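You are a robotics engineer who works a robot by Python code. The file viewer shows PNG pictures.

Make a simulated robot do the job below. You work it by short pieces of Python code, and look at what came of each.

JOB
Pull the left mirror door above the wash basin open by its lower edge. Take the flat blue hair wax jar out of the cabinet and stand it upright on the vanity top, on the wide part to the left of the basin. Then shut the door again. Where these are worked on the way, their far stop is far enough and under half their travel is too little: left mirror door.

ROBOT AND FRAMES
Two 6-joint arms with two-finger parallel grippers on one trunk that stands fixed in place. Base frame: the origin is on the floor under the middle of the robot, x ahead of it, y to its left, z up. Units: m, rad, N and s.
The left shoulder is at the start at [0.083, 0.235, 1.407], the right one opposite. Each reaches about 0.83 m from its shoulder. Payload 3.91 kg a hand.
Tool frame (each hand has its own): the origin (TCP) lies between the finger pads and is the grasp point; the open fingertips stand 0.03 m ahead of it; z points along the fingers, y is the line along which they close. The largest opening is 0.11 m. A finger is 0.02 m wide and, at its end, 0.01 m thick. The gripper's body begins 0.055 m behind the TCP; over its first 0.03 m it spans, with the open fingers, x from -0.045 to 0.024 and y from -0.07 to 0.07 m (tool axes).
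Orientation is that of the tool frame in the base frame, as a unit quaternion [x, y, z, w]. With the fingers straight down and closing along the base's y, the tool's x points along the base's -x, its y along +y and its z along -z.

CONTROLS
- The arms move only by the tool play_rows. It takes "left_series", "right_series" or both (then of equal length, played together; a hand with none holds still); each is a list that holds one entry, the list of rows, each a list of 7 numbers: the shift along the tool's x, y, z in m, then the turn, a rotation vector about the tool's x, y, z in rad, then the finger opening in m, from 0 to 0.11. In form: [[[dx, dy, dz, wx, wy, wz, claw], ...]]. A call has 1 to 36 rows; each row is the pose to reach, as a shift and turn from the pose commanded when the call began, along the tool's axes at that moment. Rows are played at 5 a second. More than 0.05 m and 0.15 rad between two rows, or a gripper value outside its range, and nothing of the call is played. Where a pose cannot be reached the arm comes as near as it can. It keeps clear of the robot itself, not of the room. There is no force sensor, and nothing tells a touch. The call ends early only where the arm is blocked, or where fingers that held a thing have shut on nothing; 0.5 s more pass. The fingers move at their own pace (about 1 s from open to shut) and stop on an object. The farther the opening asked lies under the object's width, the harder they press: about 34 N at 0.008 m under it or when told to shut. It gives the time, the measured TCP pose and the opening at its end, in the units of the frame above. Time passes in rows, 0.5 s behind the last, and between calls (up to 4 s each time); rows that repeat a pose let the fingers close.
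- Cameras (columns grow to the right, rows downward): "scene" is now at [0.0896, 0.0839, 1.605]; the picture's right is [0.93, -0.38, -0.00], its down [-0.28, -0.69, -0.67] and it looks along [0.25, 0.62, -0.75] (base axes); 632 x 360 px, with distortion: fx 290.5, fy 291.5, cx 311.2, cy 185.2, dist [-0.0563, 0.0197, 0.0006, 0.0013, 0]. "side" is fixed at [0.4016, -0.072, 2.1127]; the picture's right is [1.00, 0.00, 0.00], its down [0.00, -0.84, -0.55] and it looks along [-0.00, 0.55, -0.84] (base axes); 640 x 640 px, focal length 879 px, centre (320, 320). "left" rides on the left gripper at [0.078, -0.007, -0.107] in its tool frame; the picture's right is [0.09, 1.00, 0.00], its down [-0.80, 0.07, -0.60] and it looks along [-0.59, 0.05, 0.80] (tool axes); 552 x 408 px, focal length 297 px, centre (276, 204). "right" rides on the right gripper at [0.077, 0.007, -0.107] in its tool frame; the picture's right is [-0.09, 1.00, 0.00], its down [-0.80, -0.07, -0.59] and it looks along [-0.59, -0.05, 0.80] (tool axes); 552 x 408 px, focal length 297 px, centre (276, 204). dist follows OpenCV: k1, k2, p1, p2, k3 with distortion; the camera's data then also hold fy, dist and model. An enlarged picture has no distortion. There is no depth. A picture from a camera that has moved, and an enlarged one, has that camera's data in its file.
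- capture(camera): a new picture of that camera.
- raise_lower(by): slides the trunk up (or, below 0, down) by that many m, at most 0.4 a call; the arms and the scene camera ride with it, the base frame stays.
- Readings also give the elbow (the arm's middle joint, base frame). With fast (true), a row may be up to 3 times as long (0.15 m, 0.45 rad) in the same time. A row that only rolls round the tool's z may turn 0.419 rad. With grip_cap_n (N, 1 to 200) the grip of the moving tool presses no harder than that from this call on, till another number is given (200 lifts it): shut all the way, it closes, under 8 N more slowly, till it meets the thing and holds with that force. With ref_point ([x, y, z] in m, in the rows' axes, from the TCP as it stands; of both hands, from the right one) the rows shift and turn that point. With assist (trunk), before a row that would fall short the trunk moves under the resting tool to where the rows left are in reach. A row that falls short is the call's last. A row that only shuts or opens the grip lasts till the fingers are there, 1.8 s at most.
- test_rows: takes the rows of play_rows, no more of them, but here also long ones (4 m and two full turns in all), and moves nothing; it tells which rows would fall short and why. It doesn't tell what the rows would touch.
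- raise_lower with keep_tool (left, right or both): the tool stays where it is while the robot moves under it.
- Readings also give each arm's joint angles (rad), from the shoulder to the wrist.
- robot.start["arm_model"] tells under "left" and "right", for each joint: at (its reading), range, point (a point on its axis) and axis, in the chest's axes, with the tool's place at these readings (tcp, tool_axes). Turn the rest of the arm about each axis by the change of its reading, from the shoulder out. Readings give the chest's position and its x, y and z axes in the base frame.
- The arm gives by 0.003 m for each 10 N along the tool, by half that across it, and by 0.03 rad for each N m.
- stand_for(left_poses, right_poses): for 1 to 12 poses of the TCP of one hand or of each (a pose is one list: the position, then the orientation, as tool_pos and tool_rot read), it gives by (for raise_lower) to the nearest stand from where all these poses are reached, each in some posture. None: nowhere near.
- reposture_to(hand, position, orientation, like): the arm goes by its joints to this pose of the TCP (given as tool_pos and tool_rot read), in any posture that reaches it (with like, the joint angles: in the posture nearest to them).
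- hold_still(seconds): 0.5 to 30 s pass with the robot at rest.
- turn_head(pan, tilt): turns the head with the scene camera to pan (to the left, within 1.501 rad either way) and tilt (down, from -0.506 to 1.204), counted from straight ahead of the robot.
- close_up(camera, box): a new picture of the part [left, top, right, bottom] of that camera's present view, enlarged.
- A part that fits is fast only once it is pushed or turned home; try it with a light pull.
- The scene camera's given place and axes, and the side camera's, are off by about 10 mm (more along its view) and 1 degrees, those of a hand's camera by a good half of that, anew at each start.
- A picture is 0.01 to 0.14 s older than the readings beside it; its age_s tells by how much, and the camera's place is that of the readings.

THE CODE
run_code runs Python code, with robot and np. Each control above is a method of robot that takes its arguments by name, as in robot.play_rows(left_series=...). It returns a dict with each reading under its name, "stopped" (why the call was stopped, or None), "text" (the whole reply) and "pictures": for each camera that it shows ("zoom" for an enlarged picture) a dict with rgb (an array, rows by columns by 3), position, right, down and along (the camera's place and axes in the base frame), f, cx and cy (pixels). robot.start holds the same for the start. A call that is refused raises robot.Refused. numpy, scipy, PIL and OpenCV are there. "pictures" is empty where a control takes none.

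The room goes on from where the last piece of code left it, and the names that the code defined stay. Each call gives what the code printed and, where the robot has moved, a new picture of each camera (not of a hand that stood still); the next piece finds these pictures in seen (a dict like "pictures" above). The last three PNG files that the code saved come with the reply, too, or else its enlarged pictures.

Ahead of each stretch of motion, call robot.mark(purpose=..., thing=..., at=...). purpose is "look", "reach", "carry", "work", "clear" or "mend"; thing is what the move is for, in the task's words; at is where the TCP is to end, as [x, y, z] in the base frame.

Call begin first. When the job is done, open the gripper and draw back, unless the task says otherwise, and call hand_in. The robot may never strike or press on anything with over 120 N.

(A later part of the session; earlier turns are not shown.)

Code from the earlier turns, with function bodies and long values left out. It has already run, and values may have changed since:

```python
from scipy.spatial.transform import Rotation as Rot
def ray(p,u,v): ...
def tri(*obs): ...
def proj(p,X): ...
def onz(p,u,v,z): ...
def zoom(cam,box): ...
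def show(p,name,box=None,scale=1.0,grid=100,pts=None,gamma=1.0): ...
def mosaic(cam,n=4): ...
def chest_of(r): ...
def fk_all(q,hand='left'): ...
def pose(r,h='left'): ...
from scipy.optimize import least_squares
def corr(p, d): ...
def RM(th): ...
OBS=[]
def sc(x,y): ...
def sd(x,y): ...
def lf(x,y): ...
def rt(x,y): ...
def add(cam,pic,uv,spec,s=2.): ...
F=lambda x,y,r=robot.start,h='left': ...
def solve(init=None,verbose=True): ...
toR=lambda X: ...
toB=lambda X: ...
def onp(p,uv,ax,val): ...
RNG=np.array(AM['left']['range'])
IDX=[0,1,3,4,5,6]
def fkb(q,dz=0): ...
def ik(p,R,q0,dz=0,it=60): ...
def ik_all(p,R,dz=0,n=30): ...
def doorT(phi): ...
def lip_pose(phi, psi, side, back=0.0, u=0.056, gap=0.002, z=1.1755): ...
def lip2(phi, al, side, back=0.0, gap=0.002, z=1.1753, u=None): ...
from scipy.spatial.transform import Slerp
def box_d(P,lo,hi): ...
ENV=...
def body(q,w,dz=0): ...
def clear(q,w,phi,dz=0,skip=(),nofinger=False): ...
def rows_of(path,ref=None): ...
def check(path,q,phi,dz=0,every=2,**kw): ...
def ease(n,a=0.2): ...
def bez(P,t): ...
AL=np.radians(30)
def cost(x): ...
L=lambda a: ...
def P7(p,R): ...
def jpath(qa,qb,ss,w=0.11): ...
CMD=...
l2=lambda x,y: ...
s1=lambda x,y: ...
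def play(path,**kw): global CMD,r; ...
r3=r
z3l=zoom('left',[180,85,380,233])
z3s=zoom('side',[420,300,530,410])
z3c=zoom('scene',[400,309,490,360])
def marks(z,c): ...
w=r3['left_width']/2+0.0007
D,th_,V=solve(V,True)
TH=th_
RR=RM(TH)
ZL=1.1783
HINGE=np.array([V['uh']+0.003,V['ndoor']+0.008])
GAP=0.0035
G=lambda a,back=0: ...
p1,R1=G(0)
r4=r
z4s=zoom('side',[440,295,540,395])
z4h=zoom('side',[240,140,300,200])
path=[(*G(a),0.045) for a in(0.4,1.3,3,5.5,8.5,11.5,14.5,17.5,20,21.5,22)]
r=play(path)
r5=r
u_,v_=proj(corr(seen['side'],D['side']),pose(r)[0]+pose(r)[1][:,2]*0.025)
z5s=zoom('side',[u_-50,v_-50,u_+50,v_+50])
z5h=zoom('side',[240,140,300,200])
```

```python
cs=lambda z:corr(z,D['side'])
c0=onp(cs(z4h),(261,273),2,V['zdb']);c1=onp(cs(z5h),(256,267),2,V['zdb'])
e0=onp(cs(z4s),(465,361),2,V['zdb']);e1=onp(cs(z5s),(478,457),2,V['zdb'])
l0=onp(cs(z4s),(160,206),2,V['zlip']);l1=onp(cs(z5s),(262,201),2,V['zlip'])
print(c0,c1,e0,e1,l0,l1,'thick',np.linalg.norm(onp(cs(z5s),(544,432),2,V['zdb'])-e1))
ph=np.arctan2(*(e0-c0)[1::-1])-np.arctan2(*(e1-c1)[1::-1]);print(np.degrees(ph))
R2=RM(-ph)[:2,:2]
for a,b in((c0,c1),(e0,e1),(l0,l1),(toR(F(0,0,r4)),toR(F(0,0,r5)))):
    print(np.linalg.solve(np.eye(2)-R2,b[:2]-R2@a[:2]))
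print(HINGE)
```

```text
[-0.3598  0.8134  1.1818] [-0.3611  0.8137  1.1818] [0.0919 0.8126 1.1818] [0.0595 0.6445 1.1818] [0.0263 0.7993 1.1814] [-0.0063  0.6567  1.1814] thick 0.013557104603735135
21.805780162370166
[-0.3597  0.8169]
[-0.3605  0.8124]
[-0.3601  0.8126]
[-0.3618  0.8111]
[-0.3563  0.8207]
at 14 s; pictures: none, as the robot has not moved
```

```python
HINGE=np.array([-0.3605,0.8128])
angs=22+(79-22)*ease(20)
path=[(*G(a),0.045) for a in angs]
q=check(path,np.array(r['left_joint angles']),np.radians(angs),every=4,nofinger=True)
t=robot.test_rows(left_series=[rows_of(path+[(*G(79,0.03),0.07)])])['text'];print(t)
if t=='every row is in reach':
    robot.mark(purpose='work',thing='left mirror door',at=L(G(79)[0]))
    r=play(path);r6=r
    u_,v_=proj(corr(seen['side'],D['side']),pose(r)[0]+pose(r)[1][:,2]*0.025)
    z6s=zoom('side',[max(0,u_-50),v_-50,max(0,u_-50)+100,v_+50]);z6l=zoom('left',[190,110,370,243])
```

```text
0 [0.009 0.622 1.17 ] [-0.28  0.42  1.87 -2.09 -0.67 -0.75] e0.000 dq0.02 dp0.006 dr0.011 [(0.077, 'body', 'lip'), (0.091, 'body', 'door')]
4 [-0.033  0.557  1.17 ] [-0.52  0.49  1.98 -2.32 -0.71 -0.42] e0.000 dq0.12 dp0.025 dr0.061 [(0.077, 'body', 'lip'), (0.091, 'body', 'door')]
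8 [-0.104  0.486  1.17 ] [-0.81  0.65  1.99 -2.54 -0.97 -0.03] e0.000 dq0.09 dp0.025 dr0.061 [(0.077, 'body', 'lip'), (0.091, 'body', 'door')]
12 [-0.19   0.434  1.17 ] [-1.03  0.82  1.83 -2.67 -1.38  0.24] e0.000 dq0.11 dp0.025 dr0.061 [(0.077, 'body', 'lip'), (0.091, 'body', 'door')]
16 [-0.284  0.404  1.17 ] [-1.1   0.92  1.53 -2.77 -1.8   0.45] e0.000 dq0.10 dp0.023 dr0.056 [(0.077, 'body', 'lip'), (0.091, 'body', 'door')]
19 [-0.315  0.4    1.17 ] [-1.09  0.94  1.4  -2.79 -1.94  0.53] e0.000 dq0.02 dp0.004 dr0.010 [(0.077, 'body', 'lip'), (0.091, 'body', 'door')]
every row is in reach
stopped None t 18.5 room [-0.3151  0.3992  1.1692] err [ 0.0003 -0.0004 -0.0006] rot err [ 0.0002 -0.0039 -0.0089] w 0.0559 q [-1.073, 0.937, 0.0, 1.391, -2.805, -1.937, 0.534] chest [0.0023, 0.0034, 1.4083]
left joints allow a turn about the tool's z of [3.491, -2.443]
at 18 s; pictures: scene, left, side, 194_zoom.png, 195_zoom.png
```

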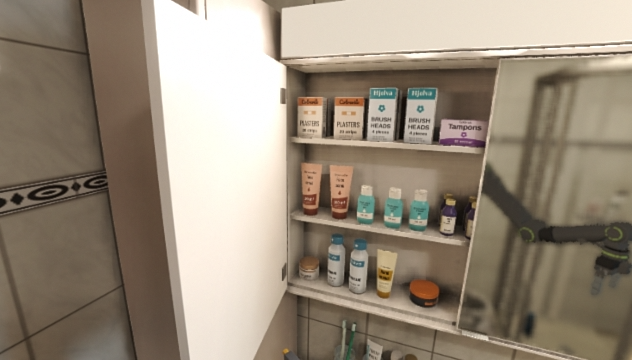

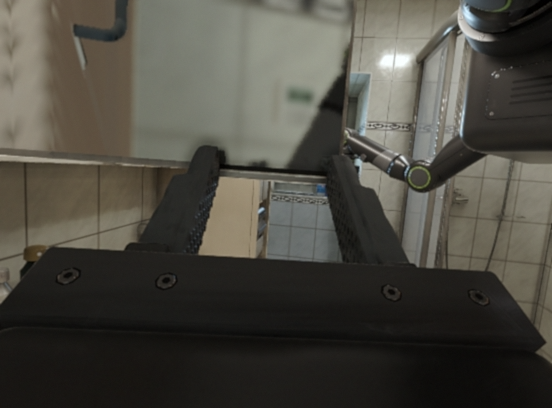

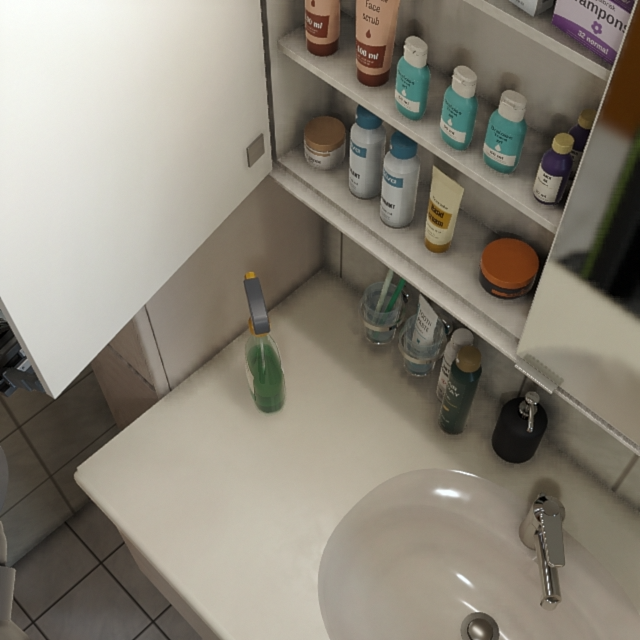

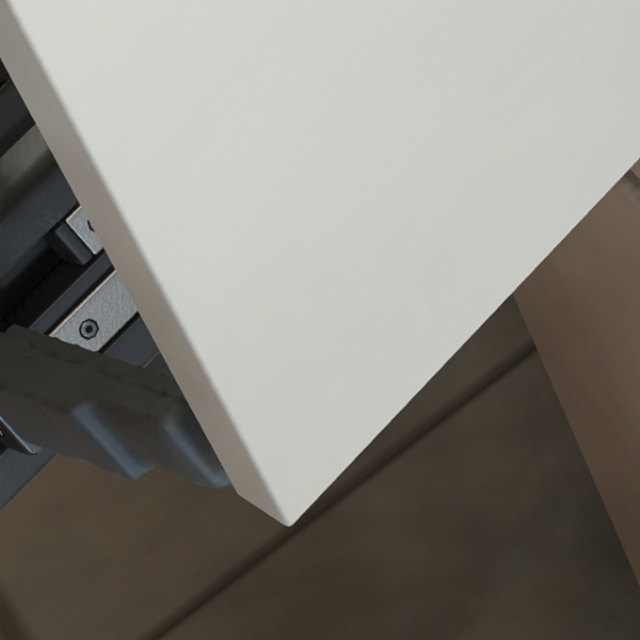

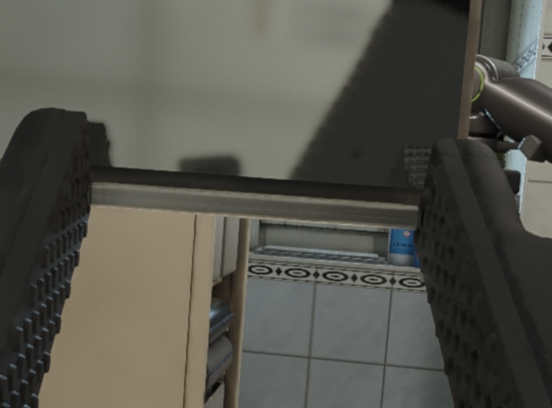

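```python
M6={c:mosaic(c) for c in('scene','side')}
zjc=zoom('scene',[388,273,458,313]);zjs=zoom('side',[460,220,560,320])
show(M6['scene'],'a.png',[1200,200,2150,1400],1.0,0,gamma=0.8)
show(zjc,'b.png',None,2,50,gamma=0.6);show(zjs,'c.png',None,1.6,50,gamma=0.6)
```

```text
at 18 s; pictures: a.png, b.png, c.png
```

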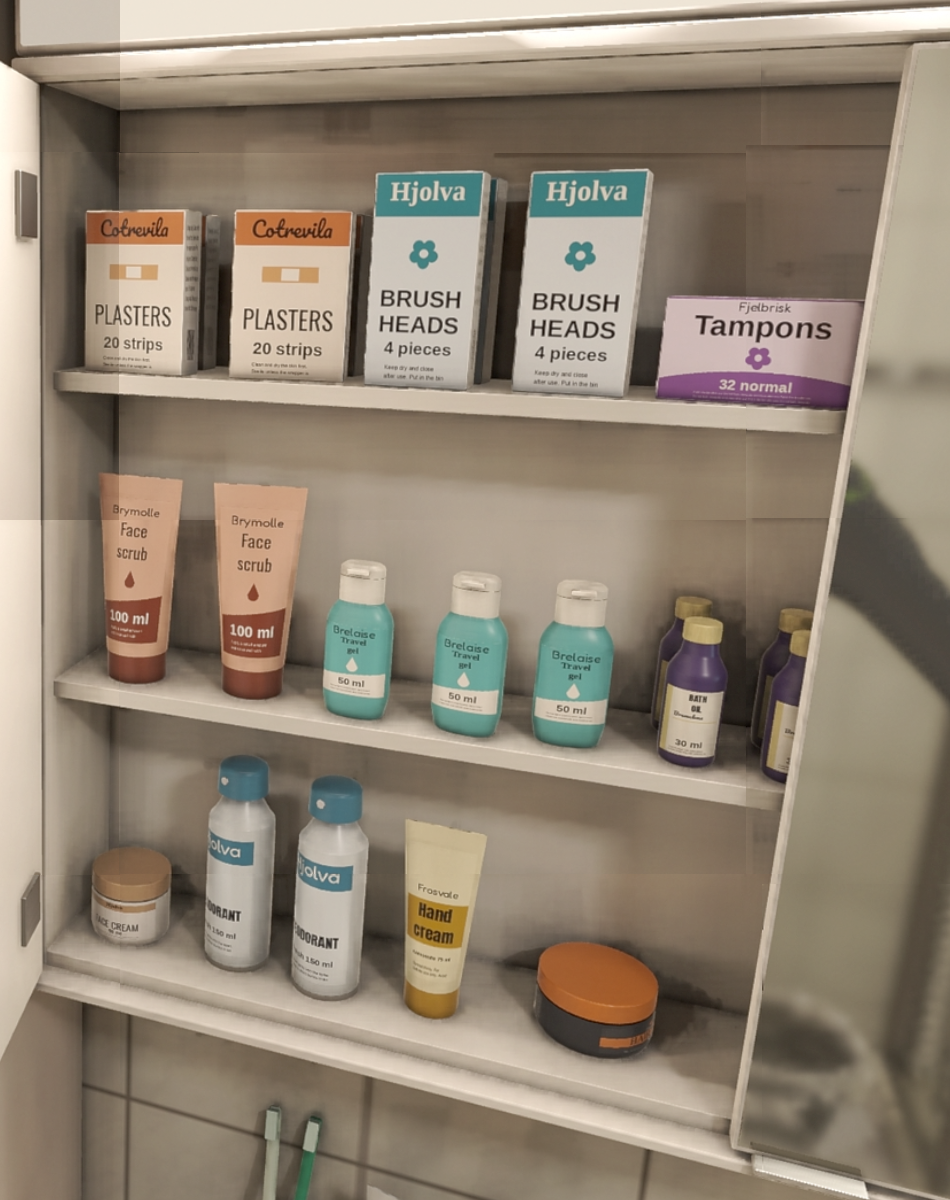

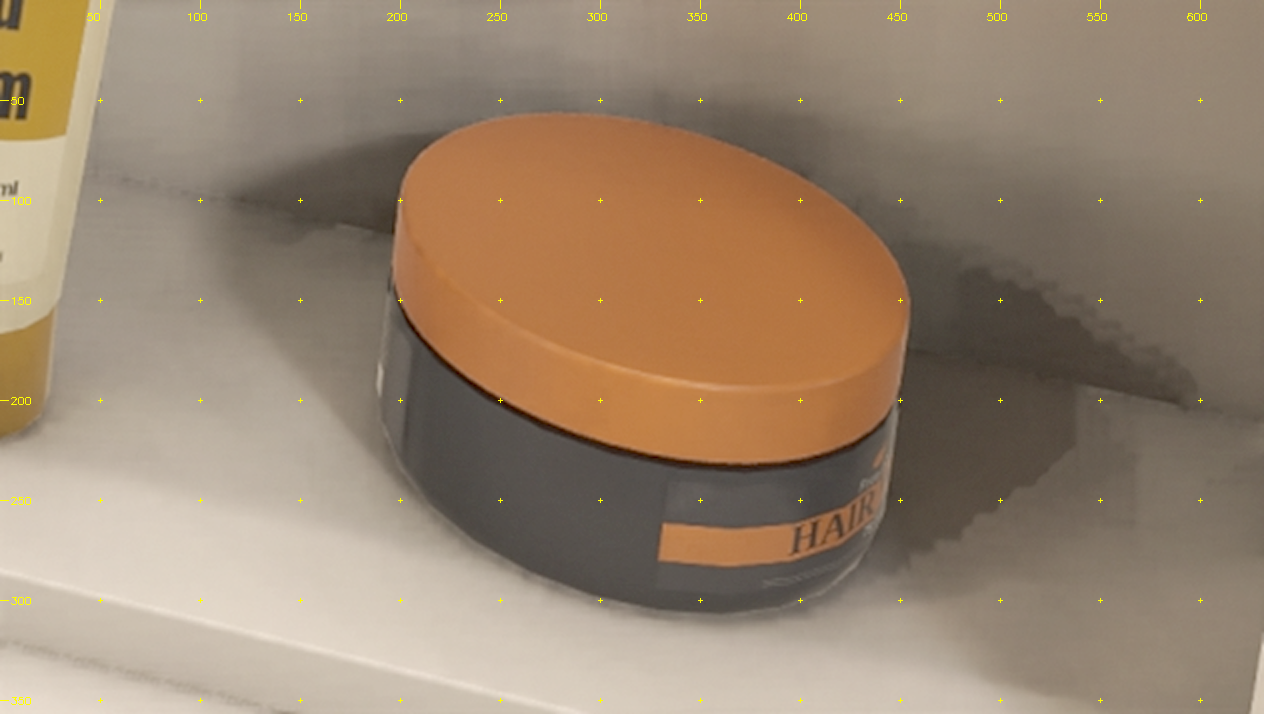

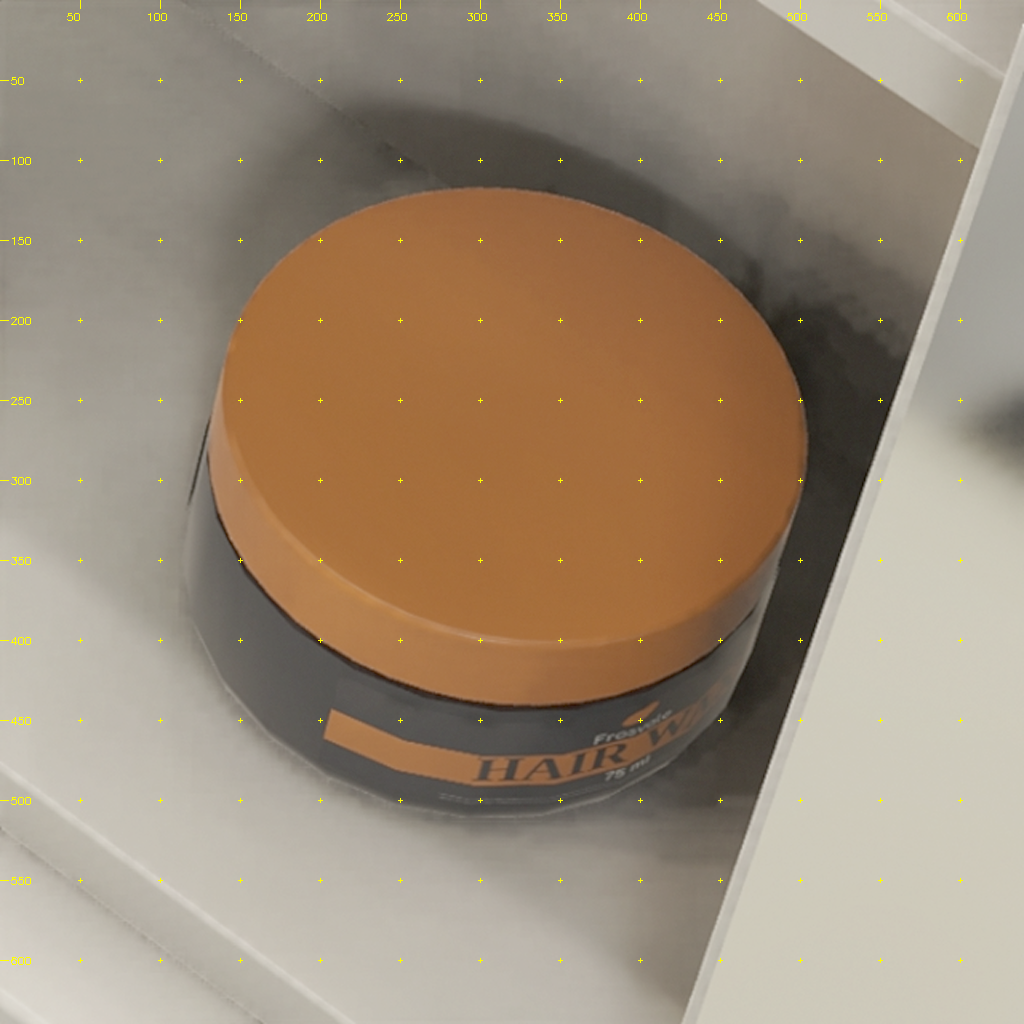

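```python
cc=lambda z:corr(z,D['scene'])
Jc,Js=cc(zjc),cs(zjs)
print('label corner',[ (toR(X),e) for X,e in [tri((Jc,331,261),(Js,207,443)),tri((Jc,329,279),(Js,202,461))]])
topS=[(305,117),(230,132),(170,171),(139,245),(160,315),(220,370),(300,398),(360,401),(440,377),(490,330),(505,275),(485,210),(430,154),(370,127)]
topC=[(280,56),(230,66),(201,98),(220,135),(280,173),(370,193),(430,182),(455,152),(435,113),(380,78),(330,62)]
def f(x):
    return [np.linalg.norm(onp(p,uv,2,x[2])[:2]-x[:2])-x[3] for p,U in((Js,topS),(Jc,topC)) for uv in U]
o=least_squares(f,[-0.01,0.89,1.23,0.035]);JAR=o.x;print('lid',JAR,np.abs(o.fun).max())
for p,U in((Js,[(300,511),(200,487),(400,490),(140,430)]),(Jc,[(360,307),(280,290),(220,250)])):
    o=least_squares(lambda z:[np.linalg.norm(onp(p,uv,2,z[0])[:2]-JAR[:2])-JAR[3]+0.001 for uv in U],[1.19]);print('bottom',o.x,o.fun)
def line_u(a,b):
    # line along u from two views
    A=[];B=[]
    for p,uv in(a,b):
        o,d=ray(p,*uv);o=toR(o);d=toR(d);A.append([d[2],-d[1]]);B.append(d[2]*o[1]-d[1]*o[2])
    return np.linalg.solve(A,B)
print('floor front edge',line_u((Js,(100,551)),(Jc,(100,311))),'back',line_u((Js,(180,46)),(Jc,(560,196))))
S6,C6=cs(M6['side']),cc(M6['scene'])
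print('shelf2 lower front edge',line_u((Js,(550,52)),(C6,(1200+700,200+794))),'top',line_u((Js,(590,25)),(C6,(1200+700,200+776))))
print('door R corner check',onp(C6,(1200+731,200+1147),1,V['ndoor']))
print('tube cap',onp(C6,(1200+431,200+1004),2,1.19),onp(S6,(437*4,243*4),2,1.19))
print('tube top right',tri((C6,1200+489,200+835),(S6,465*4,189*4)),toR(tri((C6,1200+489,200+835),(S6,465*4,189*4))[0]),'left',toR(tri((C6,1200+406,200+820),(S6,433*4,166*4))[0]))
print('door edge',onp(cs(z6s),(289,527),2,V['zdb']),onp(cs(z6s),(238,494),2,V['zdb']))
```

```text
label corner [(array([0.0221, 0.854 , 1.2059]), [0.0001, 0.0001]), (array([0.0221, 0.8537, 1.2001]), [0.0001, 0.0001])]
lid [0.0179 0.8898 1.2291 0.0357] 0.0007235783635699128
bottom [1.1902] [-0.0005  0.0005  0.     -0.0001]
bottom [1.1913] [ 0.0009  0.0002 -0.0015]
floor front edge [0.8301 1.1879] back [0.9436 1.189 ]
shelf2 lower front edge [0.8369 1.3839] top [0.8377 1.3942]
door R corner check [0.0948 0.8127 1.1824]
tube cap [-0.083  0.872  1.19 ] [-0.0842  0.873   1.19  ]
tube top right (array([0.5771, 0.655 , 1.3197]), [0.0002, 0.0002]) [-0.0564  0.8712  1.3197] left [-0.1091  0.8738  1.3187]
door edge [-0.2607  0.3719  1.1818] [-0.2734  0.3694  1.1818]
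at 18 s; pictures: none, as the robot has not moved
```

```python
PHI=np.radians(78.9)
ENV.pop('cabL');ENV.pop('cabbottom')
ENV.update({'vanity':([-0.373,0.365,0],[0.554,0.95,0.8005]),'cabR':([0.094,0.8127,1.16],[0.56,0.827,1.9]),'lipR':([0.106,0.7995,1.177],[0.162,0.82,1.182]),'panel':([-0.365,0.811,1.167],[0.56,0.95,1.178]),'floor':([-0.36,0.83,1.17],[0.56,0.95,1.189]),'shelf2':([-0.36,0.837,1.384],[0.56,0.95,1.8]),'back':([-0.36,0.943,1.17],[0.56,1.0,1.8]),
'tubeLow':([-0.104,0.854,1.189],[-0.062,0.891,1.255]),'tubeUp':([-0.11,0.859,1.255],[-0.056,0.886,1.32]),'deo':([-0.35,0.845,1.189],[-0.125,0.93,1.35])})
def ori(yaw,pitch):
    y,a=np.radians(yaw),np.radians(pitch);h=np.array([np.sin(y),np.cos(y),0]);Z=np.array([0,0,1.])
    zt=h*np.cos(a)+Z*np.sin(a);xt=-h*np.sin(a)+Z*np.cos(a);return RR@np.array([xt,np.cross(zt,xt),zt]).T
JC=np.array([JAR[0],JAR[1],1.2115]);BK=0.014
def jp(c,yaw,pitch): R=ori(yaw,pitch);return toB(c)-R[:,2]*BK,R
qs=[0.4,0.7,0,1.6,-0.2,-1.3,-2.2]
for dz in(0,0.035):
 for be in(20,27):
  for yaw in(-5,3,10):
    out=[]
    for c in(JC,JC+[0,-0.07,0.01],JC+[0.0,-0.13,0.01],JC+[0.04,-0.14,0.0]):
        q,e=ik(*jp(c,yaw,-be),qs,dz);cl=clear(q,0.09,PHI,dz,skip=('floor',));out.append((q[IDX].round(2),round(e,3),toR(fkb(q,dz)[2][3]).round(2),cl[:3]))
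    print(dz,be,yaw)
    for o in out:print('    ',*o)
```

```text
0 20 -5
     [ 0.45  0.76  1.48 -0.2  -1.15 -2.19] 0.0 [-0.16  0.5   1.19] [(0.0, 'body', 'cabR'), (0.018, 'body', 'panel'), (0.021, 'finger', 'tubeLow')]
     [ 0.33  0.75  1.78 -0.22 -1.36 -2.18] 0.0 [-0.19  0.48  1.17] [(0.014, 'finger', 'cabR'), (0.03, 'finger', 'panel'), (0.033, 'upper', 'door')]
     [ 0.25  0.7   2.   -0.28 -1.5  -2.19] 0.0 [-0.19  0.46  1.15] [(0.023, 'upper', 'lip'), (0.024, 'upper', 'door'), (0.041, 'finger', 'cabR')]
     [ 0.31  0.53  1.96 -0.42 -1.49 -2.28] 0.0 [-0.14  0.44  1.12] [(0.037, 'finger', 'lipR'), (0.042, 'finger', 'cabR'), (0.049, 'finger', 'panel')]
0 20 3
     [ 0.39  0.83  1.51 -0.05 -1.03 -2.25] 0.0 [-0.19  0.5   1.2 ] [(0.01, 'body', 'cabR'), (0.017, 'finger', 'tubeLow'), (0.018, 'body', 'panel')]
     [ 0.26  0.84  1.81 -0.08 -1.23 -2.19] 0.0 [-0.22  0.48  1.19] [(-0.0, 'upper', 'door'), (0.009, 'upper', 'lip'), (0.019, 'finger', 'cabR')]
     [ 0.18  0.8   2.03 -0.13 -1.38 -2.17] 0.0 [-0.23  0.46  1.17] [(-0.016, 'upper', 'door'), (-0.015, 'upper', 'lip'), (0.045, 'finger', 'cabR')]
     [ 0.25  0.62  2.   -0.26 -1.39 -2.29] 0.0 [-0.17  0.44  1.13] [(0.04, 'upper', 'door'), (0.04, 'upper', 'lip'), (0.043, 'finger', 'lipR')]
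0 20 10
     [ 0.34  0.89  1.52  0.08 -0.91 -2.32] 0.0 [-0.21  0.5   1.21] [(0.011, 'upper', 'door'), (0.012, 'finger', 'tubeLow'), (0.017, 'body', 'tubeUp')]
     [ 0.21  0.92  1.82  0.04 -1.1  -2.2 ] 0.0 [-0.25  0.48  1.2 ] [(-0.028, 'upper', 'door'), (-0.003, 'upper', 'lip'), (0.02, 'finger', 'cabR')]
     [ 0.11  0.9   2.04 -0.01 -1.25 -2.14] 0.0 [-0.26  0.46  1.19] [(-0.049, 'upper', 'door'), (-0.029, 'upper', 'lip'), (0.044, 'finger', 'panel')]
     [ 0.2   0.71  2.02 -0.13 -1.29 -2.28] 0.0 [-0.21  0.45  1.15] [(0.009, 'upper', 'lip'), (0.01, 'upper', 'door'), (0.046, 'finger', 'panel')]
0 27 -5
     [ 0.49  0.79  1.46 -0.06 -1.24 -2.26] 0.0 [-0.16  0.51  1.2 ] [(0.002, 'body', 'cabR'), (0.019, 'finger', 'panel'), (0.02, 'finger', 'tubeLow')]
     [ 0.37  0.79  1.77 -0.07 -1.45 -2.21] 0.0 [-0.18  0.49  1.19] [(0.014, 'finger', 'cabR'), (0.029, 'finger', 'panel'), (0.034, 'finger', 'tubeLow')]
     [ 0.29  0.75  1.99 -0.12 -1.6  -2.2 ] 0.0 [-0.19  0.47  1.17] [(0.023, 'upper', 'door'), (0.025, 'upper', 'lip'), (0.041, 'finger', 'cabR')]
     [ 0.36  0.58  1.96 -0.27 -1.61 -2.29] 0.0 [-0.14  0.46  1.14] [(0.038, 'finger', 'lipR'), (0.041, 'finger', 'cabR'), (0.05, 'finger', 'panel')]
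0 27 3
     [ 0.44  0.86  1.49  0.09 -1.13 -2.33] 0.0 [-0.18  0.51  1.21] [(0.01, 'body', 'cabR'), (0.017, 'finger', 'tubeLow'), (0.019, 'finger', 'panel')]
     [ 0.31  0.88  1.8   0.08 -1.33 -2.23] 0.0 [-0.22  0.49  1.2 ] [(0.005, 'upper', 'door'), (0.018, 'finger', 'cabR'), (0.023, 'upper', 'lip')]
     [ 0.22  0.86  2.02  0.03 -1.48 -2.18] 0.0 [-0.23  0.47  1.19] [(-0.014, 'upper', 'door'), (-0.004, 'upper', 'lip'), (0.045, 'finger', 'cabR')]
     [ 0.3   0.67  2.   -0.12 -1.52 -2.3 ] 0.0 [-0.17  0.46  1.15] [(0.042, 'upper', 'lip'), (0.043, 'upper', 'door'), (0.044, 'finger', 'lipR')]
0 27 10
     [ 0.39  0.92  1.5   0.23 -1.02 -2.41] 0.0 [-0.21  0.51  1.22] [(0.01, 'body', 'tubeLow'), (0.012, 'body', 'tubeUp'), (0.018, 'body', 'cabR')]
     [ 0.26  0.96  1.81  0.2  -1.2  -2.26] 0.0 [-0.24  0.49  1.22] [(-0.022, 'upper', 'door'), (0.016, 'upper', 'lip'), (0.02, 'finger', 'cabR')]
     [ 0.16  0.96  2.03  0.15 -1.34 -2.18] 0.0 [-0.26  0.47  1.21] [(-0.044, 'upper', 'door'), (-0.007, 'upper', 'lip'), (0.044, 'finger', 'panel')]
     [ 0.25  0.76  2.02  0.02 -1.41 -2.3 ] 0.0 [-0.21  0.46  1.16] [(0.011, 'upper', 'door'), (0.012, 'upper', 'lip'), (0.046, 'finger', 'panel')]
0.035 20 -5
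     [ 0.42  0.72  1.43 -0.26 -1.08 -2.15] 0.0 [-0.16  0.49  1.21] [(0.0, 'body', 'cabR'), (0.018, 'body', 'panel'), (0.021, 'finger', 'tubeLow')]
     [ 0.29  0.7   1.73 -0.28 -1.28 -2.15] 0.0 [-0.18  0.46  1.19] [(0.014, 'finger', 'cabR'), (0.03, 'finger', 'panel'), (0.032, 'upper', 'door')]
     [ 0.2   0.64  1.95 -0.34 -1.41 -2.17] 0.0 [-0.19  0.43  1.17] [(0.017, 'upper', 'lip'), (0.018, 'upper', 'door'), (0.041, 'finger', 'cabR')]
     [ 0.26  0.48  1.91 -0.47 -1.39 -2.24] 0.0 [-0.14  0.42  1.15] [(0.037, 'finger', 'lipR'), (0.042, 'finger', 'cabR'), (0.049, 'finger', 'panel')]
0.035 20 3
     [ 0.36  0.78  1.46 -0.12 -0.96 -2.22] 0.0 [-0.18  0.49  1.22] [(0.01, 'body', 'cabR'), (0.017, 'finger', 'tubeLow'), (0.018, 'body', 'panel')]
     [ 0.23  0.78  1.77 -0.15 -1.15 -2.17] 0.0 [-0.21  0.46  1.2 ] [(0.001, 'upper', 'door'), (0.008, 'upper', 'lip'), (0.019, 'finger', 'cabR')]
     [ 0.13  0.73  1.98 -0.21 -1.29 -2.16] 0.0 [-0.23  0.44  1.18] [(-0.018, 'upper', 'door'), (-0.017, 'upper', 'lip'), (0.045, 'finger', 'cabR')]
     [ 0.2   0.56  1.95 -0.33 -1.3  -2.26] 0.0 [-0.17  0.42  1.15] [(0.034, 'upper', 'door'), (0.034, 'upper', 'lip'), (0.043, 'finger', 'lipR')]
0.035 20 10
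     [ 0.32  0.84  1.47  0.02 -0.84 -2.3 ] 0.0 [-0.21  0.49  1.23] [(0.012, 'finger', 'tubeLow'), (0.014, 'upper', 'door'), (0.017, 'body', 'tubeUp')]
     [ 0.17  0.85  1.78 -0.03 -1.03 -2.2 ] 0.0 [-0.24  0.46  1.22] [(-0.025, 'upper', 'door'), (-0.001, 'upper', 'lip'), (0.02, 'finger', 'cabR')]
     [ 0.07  0.82  1.99 -0.09 -1.17 -2.16] 0.0 [-0.26  0.44  1.2 ] [(-0.047, 'upper', 'door'), (-0.028, 'upper', 'lip'), (0.044, 'finger', 'panel')]
     [ 0.15  0.64  1.97 -0.2  -1.2  -2.27] 0.0 [-0.21  0.42  1.17] [(0.003, 'upper', 'lip'), (0.004, 'upper', 'door'), (0.046, 'finger', 'panel')]
0.035 27 -5
     [ 0.46  0.75  1.42 -0.11 -1.17 -2.23] 0.0 [-0.16  0.5   1.22] [(0.002, 'body', 'cabR'), (0.019, 'finger', 'panel'), (0.02, 'finger', 'tubeLow')]
     [ 0.33  0.74  1.73 -0.13 -1.38 -2.19] 0.0 [-0.18  0.48  1.21] [(0.014, 'finger', 'cabR'), (0.029, 'finger', 'panel'), (0.034, 'finger', 'tubeLow')]
     [ 0.24  0.69  1.95 -0.18 -1.52 -2.19] 0.0 [-0.19  0.45  1.18] [(0.019, 'upper', 'door'), (0.02, 'upper', 'lip'), (0.041, 'finger', 'cabR')]
     [ 0.3   0.53  1.91 -0.32 -1.52 -2.27] 0.0 [-0.14  0.44  1.16] [(0.038, 'finger', 'lipR'), (0.041, 'finger', 'cabR'), (0.05, 'finger', 'panel')]
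0.035 27 3
     [ 0.4   0.81  1.45  0.04 -1.06 -2.31] 0.0 [-0.18  0.5   1.23] [(0.01, 'body', 'cabR'), (0.017, 'finger', 'tubeLow'), (0.019, 'finger', 'panel')]
     [ 0.27  0.82  1.76  0.01 -1.25 -2.23] 0.0 [-0.21  0.48  1.22] [(0.005, 'upper', 'door'), (0.018, 'finger', 'cabR'), (0.022, 'upper', 'lip')]
     [ 0.17  0.79  1.98 -0.05 -1.4  -2.19] 0.0 [-0.23  0.45  1.2 ] [(-0.015, 'upper', 'door'), (-0.008, 'upper', 'lip'), (0.045, 'finger', 'cabR')]
     [ 0.25  0.61  1.95 -0.18 -1.42 -2.29] 0.0 [-0.17  0.44  1.17] [(0.036, 'upper', 'door'), (0.036, 'upper', 'lip'), (0.044, 'finger', 'lipR')]
0.035 27 10
     [ 0.36  0.86  1.45  0.18 -0.95 -2.4 ] 0.0 [-0.2   0.5   1.24] [(0.01, 'body', 'tubeLow'), (0.012, 'body', 'tubeUp'), (0.018, 'body', 'cabR')]
     [ 0.22  0.89  1.77  0.13 -1.13 -2.27] 0.0 [-0.24  0.48  1.23] [(-0.02, 'upper', 'door'), (0.017, 'upper', 'lip'), (0.02, 'finger', 'cabR')]
     [ 0.12  0.88  1.99  0.07 -1.27 -2.19] 0.0 [-0.26  0.46  1.22] [(-0.043, 'upper', 'door'), (-0.009, 'upper', 'lip'), (0.044, 'finger', 'panel')]
     [ 0.2   0.69  1.97 -0.05 -1.32 -2.31] 0.0 [-0.2   0.44  1.18] [(0.008, 'upper', 'door'), (0.008, 'upper', 'lip'), (0.046, 'finger', 'panel')]
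at 18 s; pictures: none, as the robot has not moved
```

```python
from scipy.interpolate import BSpline
import time,functools
@functools.lru_cache(None)
def handpts(w):
    S=[];N=[]
    def seg(a,b,r,n,nm):
        a=np.array(a,float);b=np.array(b,float)
        for t in np.linspace(0,1,n):S.append(np.r_[a+(b-a)*t,r]);N.append(nm)
    for s in(-1,1):
        for x in(-0.006,0.006):
            seg((x,s*(w/2+0.005),0.026),(x,s*(w/2+0.005),0.0),0.005,4,'finger');seg((x,s*(w/2+0.008),-0.005),(x,s*(w/2+0.008),-0.065),0.008,6,'finger')
        for x in(-0.015,0.015):seg((x,s*0.047,-0.066),(x,s*0.047,-0.105),0.01,4,'body')
        seg((-0.036,s*0.018,-0.082),(-0.036,s*0.018,-0.125),0.01,3,'body')
    for x in(-0.015,0.015):seg((x,-0.025,-0.066),(x,0.025,-0.066),0.01,3,'body')
    seg((0.086,-0.007,-0.118),(0.05,0,-0.125),0.021,2,'camera')
    return np.array(S),N
def body(q,w,dz=0,fk=None):
    p,R,P,A=fk or fkb(q,dz);H,N=handpts(round(float(w),3))
    ln=lambda a,b,r,n:np.c_[np.linspace(a,b,n),np.full(n,r)]
    S=np.vstack([ln(P[1],P[3],0.055,12),ln(P[3],P[4],0.05,3),ln(P[4],P[5],0.042,7),ln(P[5],P[6],0.04,3),np.c_[p+H[:,:3]@R.T,H[:,3]]])
    S[:,:3]=S[:,:3]@RR;return S,['upper']*12+['elbow']*3+['fore']*7+['wrist']*3+N
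def dists(S,phi,keys):
    h=np.r_[HINGE,0];Pd=(S[:,:3]-h)@RM(-phi)+h
    return [box_d(Pd,[-0.36,V['ndoor'],1.178],[0.092,V['ndoor']+0.014,1.9])-S[:,3],box_d(Pd,[0.026,V['nlip'],1.1775],[0.0815,V['ndoor']+0.014,1.1815])-S[:,3]]+[box_d(S[:,:3],*ENV[k])-S[:,3] for k in keys]
def optimise(qa,qb,init,w,phi,keys,marg,n=28,nfev=25,extra=None,armmarg=0.04):
    m=len(init)+2;kn=np.r_[0,0,0,np.linspace(0,1,m-2),1,1,1];ts=np.linspace(0,1,n)
    def spl(x):
        C=np.zeros((m,7));C[0]=qa;C[-1]=qb;C[1:-1,IDX]=x.reshape(-1,6);return BSpline(kn,C,3)
    def res(x):
        Q=spl(x)(ts);X=[];pen=[]
        for t,q in zip(ts,Q):
            fk=fkb(q);S,_=body(q,w,fk=fk);X.append(np.r_[fk[0],0.1*fk[1].ravel(),0.04*q])
            for d in dists(S,phi,keys):pen+=[8*max(0,marg(t)-d[25:].min()),8*max(0,armmarg-d[:25].min())]
            pen+=list(2*np.maximum(0,np.maximum(RNG[IDX,0]+0.06-q[IDX],q[IDX]-RNG[IDX,1]+0.25)))+[0.5*max(0,0.5+q[5])]
            if extra:pen+=extra(t,fk)
        X=np.array(X);return np.r_[np.diff(X,axis=0).ravel(),2*np.diff(X,2,axis=0).ravel(),pen]
    t0=time.time();o=least_squares(res,np.array(init)[:,IDX].ravel(),max_nfev=nfev);print('opt',o.cost,time.time()-t0);return spl(o.x)
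def yp(R):
    z=toR(R[:,2]);y=toR(R[:,1]);return np.round(np.degrees([np.arctan2(z[0],z[1]),np.arcsin(z[2]),np.arcsin(y[2])]),0)
def wq(W,yaw,pitch,q):
    R=ori(yaw,pitch);q,e=ik(toB(W)+R[:,2]*0.19,R,q);print(q.round(2),round(e,3));return q
qnow=np.array(r['left_joint angles'])
prel,Rrel=G(79,0.022);qa,e=ik(prel,Rrel,qnow);print(qa,e)
PRE=(JC+[0.004,-0.075,0.008],-8,-25);qb,e=ik(*jp(*PRE),qs);print(qb,clear(qb,0.092,PHI)[:4])
init=[];q=qa
for a in(((-0.48,0.355,1.04),74,22),((-0.40,0.34,1.01),62,12),((-0.22,0.35,1.02),35,3),((-0.03,0.45,1.10),5,-10),((0.05,0.56,1.27),-8,-22)):
    q=wq(*a,q);init.append(q)
sp2=optimise(qa,qb,init,0.092,PHI,['spray','cabR','lipR','panel','tall'],lambda t:min(0.035,0.012+0.25*t,0.015+0.2*(1-t)),nfev=20)
for t in np.linspace(0,1,21):
    q=sp2(t);p,R,P,_=fkb(q);print(round(t,2),toR(p).round(3),yp(R),q[IDX].round(2),clear(q,0.092,PHI)[:3])
```

```text
[-1.0501  0.9107  0.      1.2905 -2.8129 -2.0057  0.5723] 7.472789725569669e-06
[ 0.3843  0.7347  0.      1.7699 -0.1794 -1.4765 -2.1989] [(0.009, 'finger', 'cabR'), (0.015, 'finger', 'floor'), (0.026, 'finger', 'panel'), (0.04, 'finger', 'lipR')]
[-1.    0.84  0.    1.28 -2.86 -1.82  0.53] 0.011
[-0.94  0.71  0.    1.45 -2.86 -1.35  0.42] 0.024
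[-0.77  0.48  0.    1.83 -2.49 -0.57 -0.16] 0.0
[-0.27  0.34  0.    1.98 -0.86 -0.82 -1.91] 0.0
[ 0.24  0.6   0.    1.98 -0.37 -1.52 -2.2 ] 0.0
opt 0.017921311849465396 3.753314256668091
0.0 [-0.334  0.396  1.159] [79. 30. -0.] [-1.05  0.91  1.29 -2.81 -2.01  0.57] [(0.023, 'finger', 'lip'), (0.025, 'finger', 'door'), (0.099, 'finger', 'tall')]
0.05 [-0.315  0.407  1.134] [72. 30. -1.] [-1.    0.84  1.3  -2.8  -1.9   0.52] [(0.019, 'finger', 'lip'), (0.022, 'finger', 'door'), (0.094, 'finger', 'tall')]
0.1 [-0.294  0.421  1.118] [67. 30. -1.] [-0.95  0.79  1.34 -2.78 -1.79  0.48] [(0.032, 'finger', 'lip'), (0.035, 'finger', 'door'), (0.09, 'finger', 'tall')]
0.15 [-0.271  0.437  1.108] [61. 31. -1.] [-0.92  0.75  1.39 -2.75 -1.68  0.43] [(0.045, 'finger', 'door'), (0.05, 'finger', 'lip'), (0.087, 'finger', 'tall')]
0.2 [-0.249  0.455  1.103] [56. 31.  0.] [-0.88  0.72  1.45 -2.71 -1.57  0.38] [(0.054, 'finger', 'door'), (0.067, 'finger', 'lip'), (0.088, 'finger', 'tall')]
0.25 [-0.226  0.473  1.102] [51. 31.  1.] [-0.85  0.69  1.51 -2.66 -1.45  0.31] [(0.057, 'camera', 'lip'), (0.066, 'finger', 'door'), (0.092, 'finger', 'tall')]
0.3 [-0.203  0.492  1.101] [45. 30.  3.] [-0.82  0.66  1.59 -2.59 -1.32  0.23] [(0.039, 'camera', 'lip'), (0.049, 'camera', 'door'), (0.088, 'finger', 'spray')]
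0.35 [-0.18   0.512  1.102] [38. 29.  4.] [-0.78  0.63  1.66 -2.51 -1.19  0.13] [(0.032, 'camera', 'lip'), (0.037, 'camera', 'door'), (0.072, 'finger', 'spray')]
0.4 [-0.157  0.53   1.105] [32. 28.  6.] [-0.73  0.6   1.73 -2.41 -1.07 -0.  ] [(0.028, 'camera', 'lip'), (0.033, 'camera', 'door'), (0.058, 'finger', 'spray')]
0.45 [-0.136  0.549  1.111] [26. 26.  7.] [-0.68  0.56  1.8  -2.28 -0.96 -0.17] [(0.041, 'camera', 'lip'), (0.044, 'camera', 'door'), (0.052, 'finger', 'spray')]
0.5 [-0.115  0.567  1.119] [20. 25.  8.] [-0.61  0.52  1.86 -2.13 -0.88 -0.38] [(0.054, 'finger', 'spray'), (0.066, 'fore', 'door'), (0.067, 'camera', 'lip')]
0.55 [-0.094  0.586  1.128] [13. 23.  9.] [-0.54  0.48  1.92 -1.94 -0.83 -0.63] [(0.06, 'finger', 'spray'), (0.066, 'fore', 'door'), (0.067, 'fore', 'lip')]
0.6 [-0.075  0.606  1.138] [ 7. 20. 10.] [-0.45  0.44  1.96 -1.73 -0.82 -0.91] [(0.066, 'elbow', 'door'), (0.069, 'elbow', 'lip'), (0.074, 'finger', 'spray')]
0.65 [-0.055  0.626  1.149] [ 3. 17. 10.] [-0.35  0.41  1.99 -1.51 -0.84 -1.19] [(0.065, 'elbow', 'door'), (0.067, 'elbow', 'lip'), (0.092, 'finger', 'spray')]
0.7 [-0.035  0.647  1.159] [-1. 12. 10.] [-0.24  0.4   2.01 -1.3  -0.9  -1.45] [(0.06, 'upper', 'door'), (0.069, 'upper', 'lip'), (0.114, 'finger', 'spray')]
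0.75 [-0.017  0.668  1.17 ] [-4.  7.  9.] [-0.13  0.41  2.02 -1.1  -1.   -1.68] [(0.047, 'upper', 'door'), (0.055, 'upper', 'lip'), (0.108, 'finger', 'panel')]
0.8 [-0.003  0.69   1.182] [-7.  1.  8.] [-0.02  0.43  2.02 -0.93 -1.14 -1.86] [(0.037, 'upper', 'door'), (0.043, 'upper', 'lip'), (0.083, 'finger', 'panel')]
0.85 [0.007 0.713 1.195] [-10.  -5.   6.] [ 0.09  0.48  2.   -0.76 -1.28 -1.99] [(0.034, 'upper', 'door'), (0.037, 'upper', 'lip'), (0.06, 'finger', 'panel')]
0.9 [0.014 0.739 1.207] [-11. -12.   3.] [ 0.2   0.55  1.95 -0.6  -1.4  -2.08] [(0.039, 'finger', 'panel'), (0.04, 'upper', 'door'), (0.041, 'upper', 'lip')]
0.95 [0.02  0.768 1.218] [-11. -18.   1.] [ 0.3   0.64  1.88 -0.41 -1.48 -2.15] [(0.024, 'finger', 'panel'), (0.025, 'finger', 'cabR'), (0.029, 'finger', 'floor')]
1.0 [0.024 0.802 1.225] [ -8. -25.   0.] [ 0.38  0.73  1.77 -0.18 -1.48 -2.2 ] [(0.009, 'finger', 'cabR'), (0.015, 'finger', 'floor'), (0.026, 'finger', 'panel')]
at 18 s; pictures: none, as the robot has not moved
```

```python
prel=G(79,0.008)[0]+np.array([0,0,-0.018]);Rrel=ori(75.5,29.5)
qa,e=ik(prel,Rrel,qnow);print(qa,e,clear(qa,0.09,PHI)[:2])
sl=Slerp([0,1],Rot.from_matrix([CMD['R'],Rrel]))
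path=[(CMD['p'],CMD['R'],0.075)]+[(bez([CMD['p'],G(79,0.008)[0]+[0,0,-0.006],prel],s),sl(s).as_matrix(),0.09) for s in(0.2,0.6,1.0)]
check(path,qnow,PHI,every=1)
t=robot.test_rows(left_series=[rows_of(path)])['text'];print(t)
if t=='every row is in reach':
    robot.mark(purpose='clear',thing='left mirror door',at=L(prel))
    r=play(path)
    z7s=zoom('side',[0,320,110,430])
    print(proj(cs(z7s),toB([-0.2607,0.3719,1.1818])))
```

```text
[-1.0393  0.8771  0.      1.3197 -2.8093 -1.9353  0.5431] 3.3785458430936292e-06 [(0.017, 'finger', 'lip'), (0.02, 'finger', 'door')]
0 [-0.315  0.4    1.17 ] [-1.09  0.94  1.39 -2.79 -1.94  0.53] e0.000 dq0.01 dp0.004 dr0.009 [(0.005, 'finger', 'door'), (0.009, 'finger', 'lip')]
1 [-0.318  0.399  1.166] [-1.08  0.93  1.38 -2.8  -1.94  0.53] e0.000 dq0.02 dp0.005 dr0.012 [(0.008, 'finger', 'door'), (0.016, 'finger', 'lip')]
2 [-0.321  0.399  1.157] [-1.06  0.9   1.35 -2.8  -1.94  0.54] e0.000 dq0.03 dp0.009 dr0.025 [(0.016, 'finger', 'door'), (0.017, 'finger', 'lip')]
3 [-0.322  0.398  1.148] [-1.04  0.88  1.32 -2.81 -1.94  0.54] e0.000 dq0.03 dp0.009 dr0.025 [(0.017, 'finger', 'lip'), (0.02, 'finger', 'door')]
every row is in reach
stopped None t 20.1 room [-0.3219  0.3972  1.1477] err [ 0.0003 -0.0011 -0.0001] rot err [-0.0019 -0.0027 -0.0057] w 0.0896 q [-1.028, 0.874, 0.0, 1.318, -2.813, -1.934, 0.548] chest [0.0022, 0.002, 1.4065]
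left joints allow a turn about the tool's z of [3.491, -2.443]
[318.9627 458.8569]
at 20 s; pictures: scene, left, side, 233_zoom.png
```

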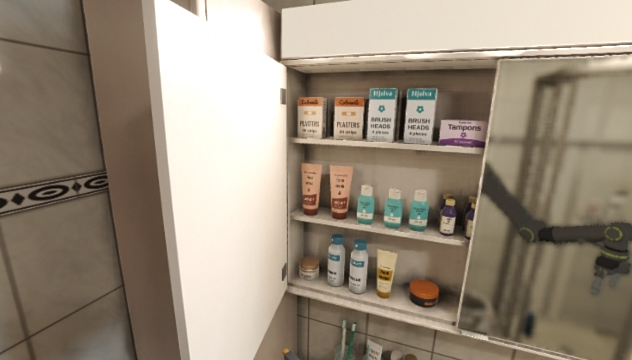

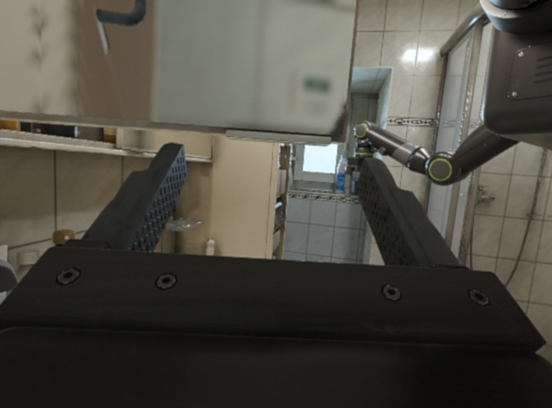

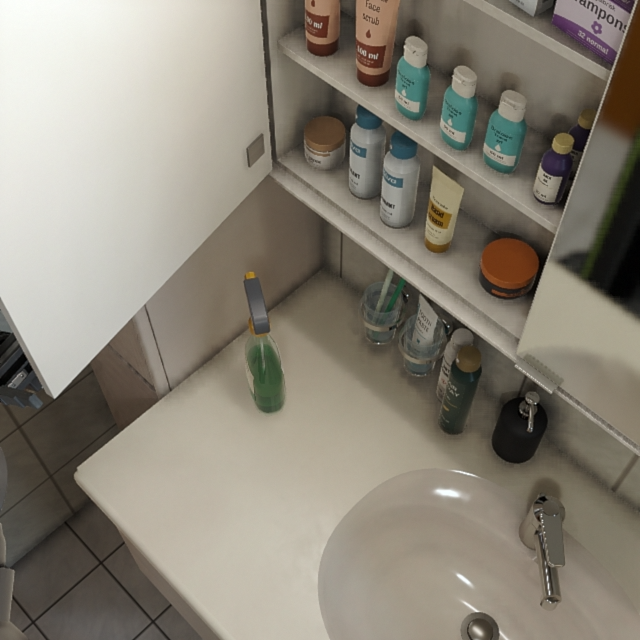

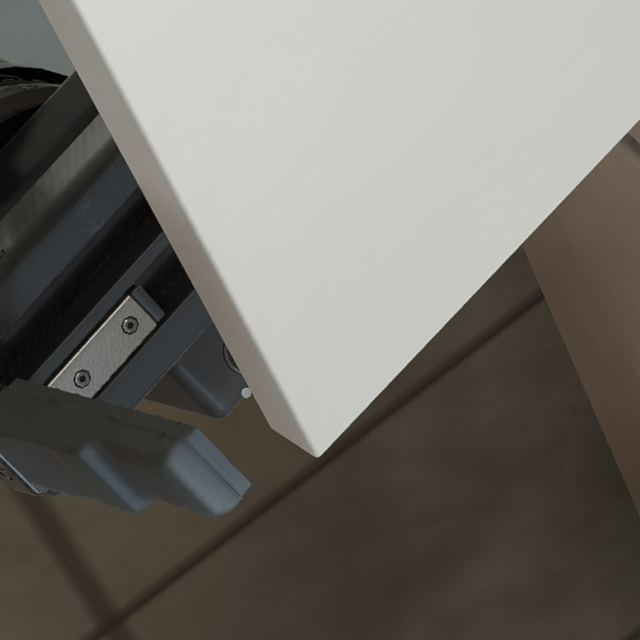

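```python
PRE=(JC+[0.005,-0.10,0.009],-9,-23);qb,e=ik(*jp(*PRE),qs);print(qb,clear(qb,0.09,PHI)[:4])
sp2=optimise(qa,qb,list(sp2.c[1:-1]),0.09,PHI,['spray','cabR','lipR','panel','tall'],lambda t:min(0.04,0.015+0.25*t,0.025+0.2*(1-t)),nfev=25,armmarg=0.045)
def sample(sp,n,w,a=0.15):
    ts=np.linspace(0,1,200);X=np.array([np.r_[fkb(sp(t))[0],0.12*fkb(sp(t))[1].ravel(),0.06*sp(t)] for t in ts]);s=np.r_[0,np.cumsum(np.linalg.norm(np.diff(X,axis=0),axis=1))];s/=s[-1]
    out=[]
    for e in ease(n,a):
        p,R=fkb(sp(np.interp(e,s,ts)))[:2];out.append((p,Rot.from_matrix(R).as_matrix(),w(e) if callable(w) else w))
    return out
path2=sample(sp2,30,0.09)
check(path2,qa,PHI)
print(robot.test_rows(left_series=[rows_of(path2)])['text'])
```

```text
[ 0.3478  0.6907  0.      1.8599 -0.2633 -1.5259 -2.1968] [(0.019, 'finger', 'cabR'), (0.027, 'finger', 'floor'), (0.028, 'finger', 'panel'), (0.04, 'finger', 'lipR')]
opt 0.009831857308466557 5.343385696411133
0 [-0.32   0.4    1.145] [-1.03  0.87  1.32 -2.81 -1.92  0.54] e0.000 dq0.01 dp0.004 dr0.013 [(0.016, 'finger', 'lip'), (0.018, 'finger', 'door')]
2 [-0.305  0.412  1.131] [-0.99  0.83  1.34 -2.79 -1.84  0.5 ] e0.000 dq0.05 dp0.014 dr0.050 [(0.019, 'finger', 'lip'), (0.023, 'finger', 'door')]
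4 [-0.276  0.437  1.113] [-0.93  0.77  1.39 -2.74 -1.69  0.42] e0.000 dq0.08 dp0.023 dr0.085 [(0.039, 'finger', 'door'), (0.042, 'finger', 'lip')]
6 [-0.243  0.465  1.106] [-0.87  0.7   1.48 -2.65 -1.53  0.31] e0.000 dq0.08 dp0.022 dr0.091 [(0.052, 'finger', 'door'), (0.07, 'camera', 'lip')]
8 [-0.211  0.494  1.106] [-0.81  0.64  1.59 -2.53 -1.36  0.16] e0.000 dq0.08 dp0.022 dr0.092 [(0.043, 'camera', 'lip'), (0.053, 'camera', 'door')]
10 [-0.179  0.523  1.11 ] [-0.74  0.58  1.7  -2.38 -1.19 -0.04] e0.000 dq0.11 dp0.021 dr0.089 [(0.034, 'camera', 'lip'), (0.039, 'camera', 'door')]
12 [-0.148  0.551  1.118] [-0.65  0.52  1.8  -2.2  -1.05 -0.3 ] e0.000 dq0.13 dp0.022 dr0.082 [(0.045, 'camera', 'lip'), (0.049, 'camera', 'door')]
14 [-0.116  0.577  1.129] [-0.55  0.46  1.89 -1.99 -0.95 -0.61] e0.000 dq0.16 dp0.021 dr0.077 [(0.057, 'finger', 'spray'), (0.074, 'fore', 'door')]
16 [-0.086  0.603  1.143] [-0.43  0.41  1.95 -1.74 -0.92 -0.96] e0.000 dq0.18 dp0.021 dr0.076 [(0.071, 'finger', 'spray'), (0.074, 'elbow', 'door')]
18 [-0.058  0.63   1.156] [-0.29  0.37  2.   -1.47 -0.96 -1.31] e0.000 dq0.18 dp0.021 dr0.076 [(0.074, 'upper', 'door'), (0.078, 'elbow', 'lip')]
20 [-0.031  0.658  1.171] [-0.14  0.37  2.02 -1.21 -1.06 -1.63] e0.000 dq0.15 dp0.021 dr0.078 [(0.057, 'upper', 'door'), (0.065, 'upper', 'lip')]
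22 [-0.01   0.689  1.189] [ 0.01  0.42  2.03 -0.95 -1.23 -1.89] e0.000 dq0.13 dp0.021 dr0.082 [(0.043, 'upper', 'door'), (0.048, 'upper', 'lip')]
24 [0.007 0.722 1.207] [ 0.16  0.51  1.99 -0.69 -1.4  -2.06] e0.000 dq0.13 dp0.021 dr0.087 [(0.04, 'upper', 'door'), (0.042, 'upper', 'lip')]
26 [0.019 0.755 1.22 ] [ 0.28  0.62  1.92 -0.44 -1.5  -2.16] e0.000 dq0.12 dp0.017 dr0.075 [(0.032, 'finger', 'panel'), (0.033, 'finger', 'cabR')]
28 [0.024 0.774 1.225] [ 0.34  0.68  1.87 -0.29 -1.52 -2.19] e0.000 dq0.06 dp0.008 dr0.035 [(0.02, 'finger', 'cabR'), (0.028, 'finger', 'panel')]
29 [0.025 0.777 1.226] [ 0.35  0.69  1.86 -0.26 -1.53 -2.2 ] e0.000 dq0.02 dp0.003 dr0.015 [(0.019, 'finger', 'cabR'), (0.027, 'finger', 'floor')]
every row is in reach
at 20 s; pictures: scene, side
```

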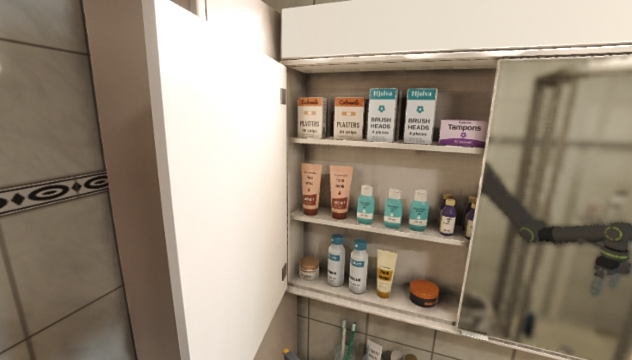

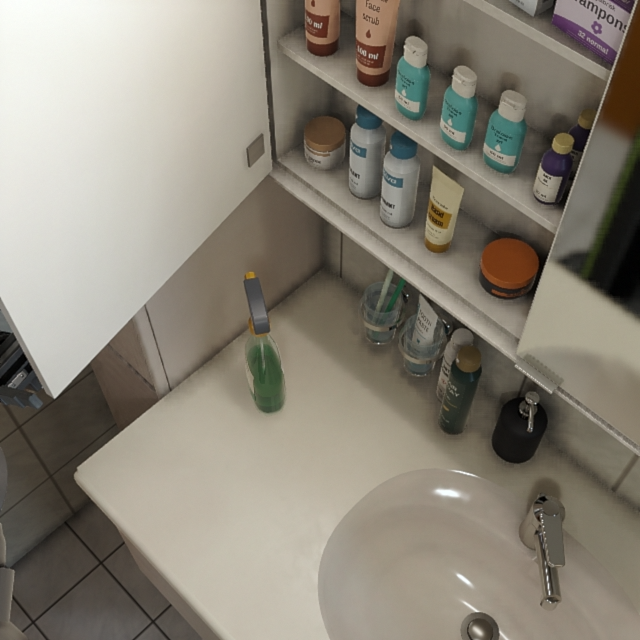

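```python
robot.mark(purpose='reach',thing='flat blue hair wax jar',at=L(jp(JC,-1,-25)[0]))
r=play(path2);r8=r
circ=lambda c,z,rad=JAR[3]:[toB([c[0]+rad*np.cos(a),c[1]+rad*np.sin(a),z]) for a in np.linspace(0,2*np.pi,16,endpoint=False)]
z8l=zoom('left',[130,0,420,214]);q_=corr(z8l,D['left'])
show(z8l,'a.png',None,2,50,[proj(q_,X) for X in circ(JAR,JAR[2])+circ(JAR,1.189)],0.8)
M8=mosaic('side',2);show(M8,'b.png',None,1,0,[proj(cs(M8),toB([-0.2607,0.3719,1.1818]))],0.8)
```

```text
stopped None t 26.3 room [0.0237 0.7789 1.225 ] err [-0.0012  0.0018 -0.001 ] rot err [-0.0022  0.0027  0.0044] w 0.0896 q [0.347, 0.693, 0.0, 1.857, -0.265, -1.524, -2.194] chest [0.0063, 0.0029, 1.4074]
left joints allow a turn about the tool's z of [0.698, -5.061]
at 26 s; pictures: scene, left, side, a.png, b.png
```

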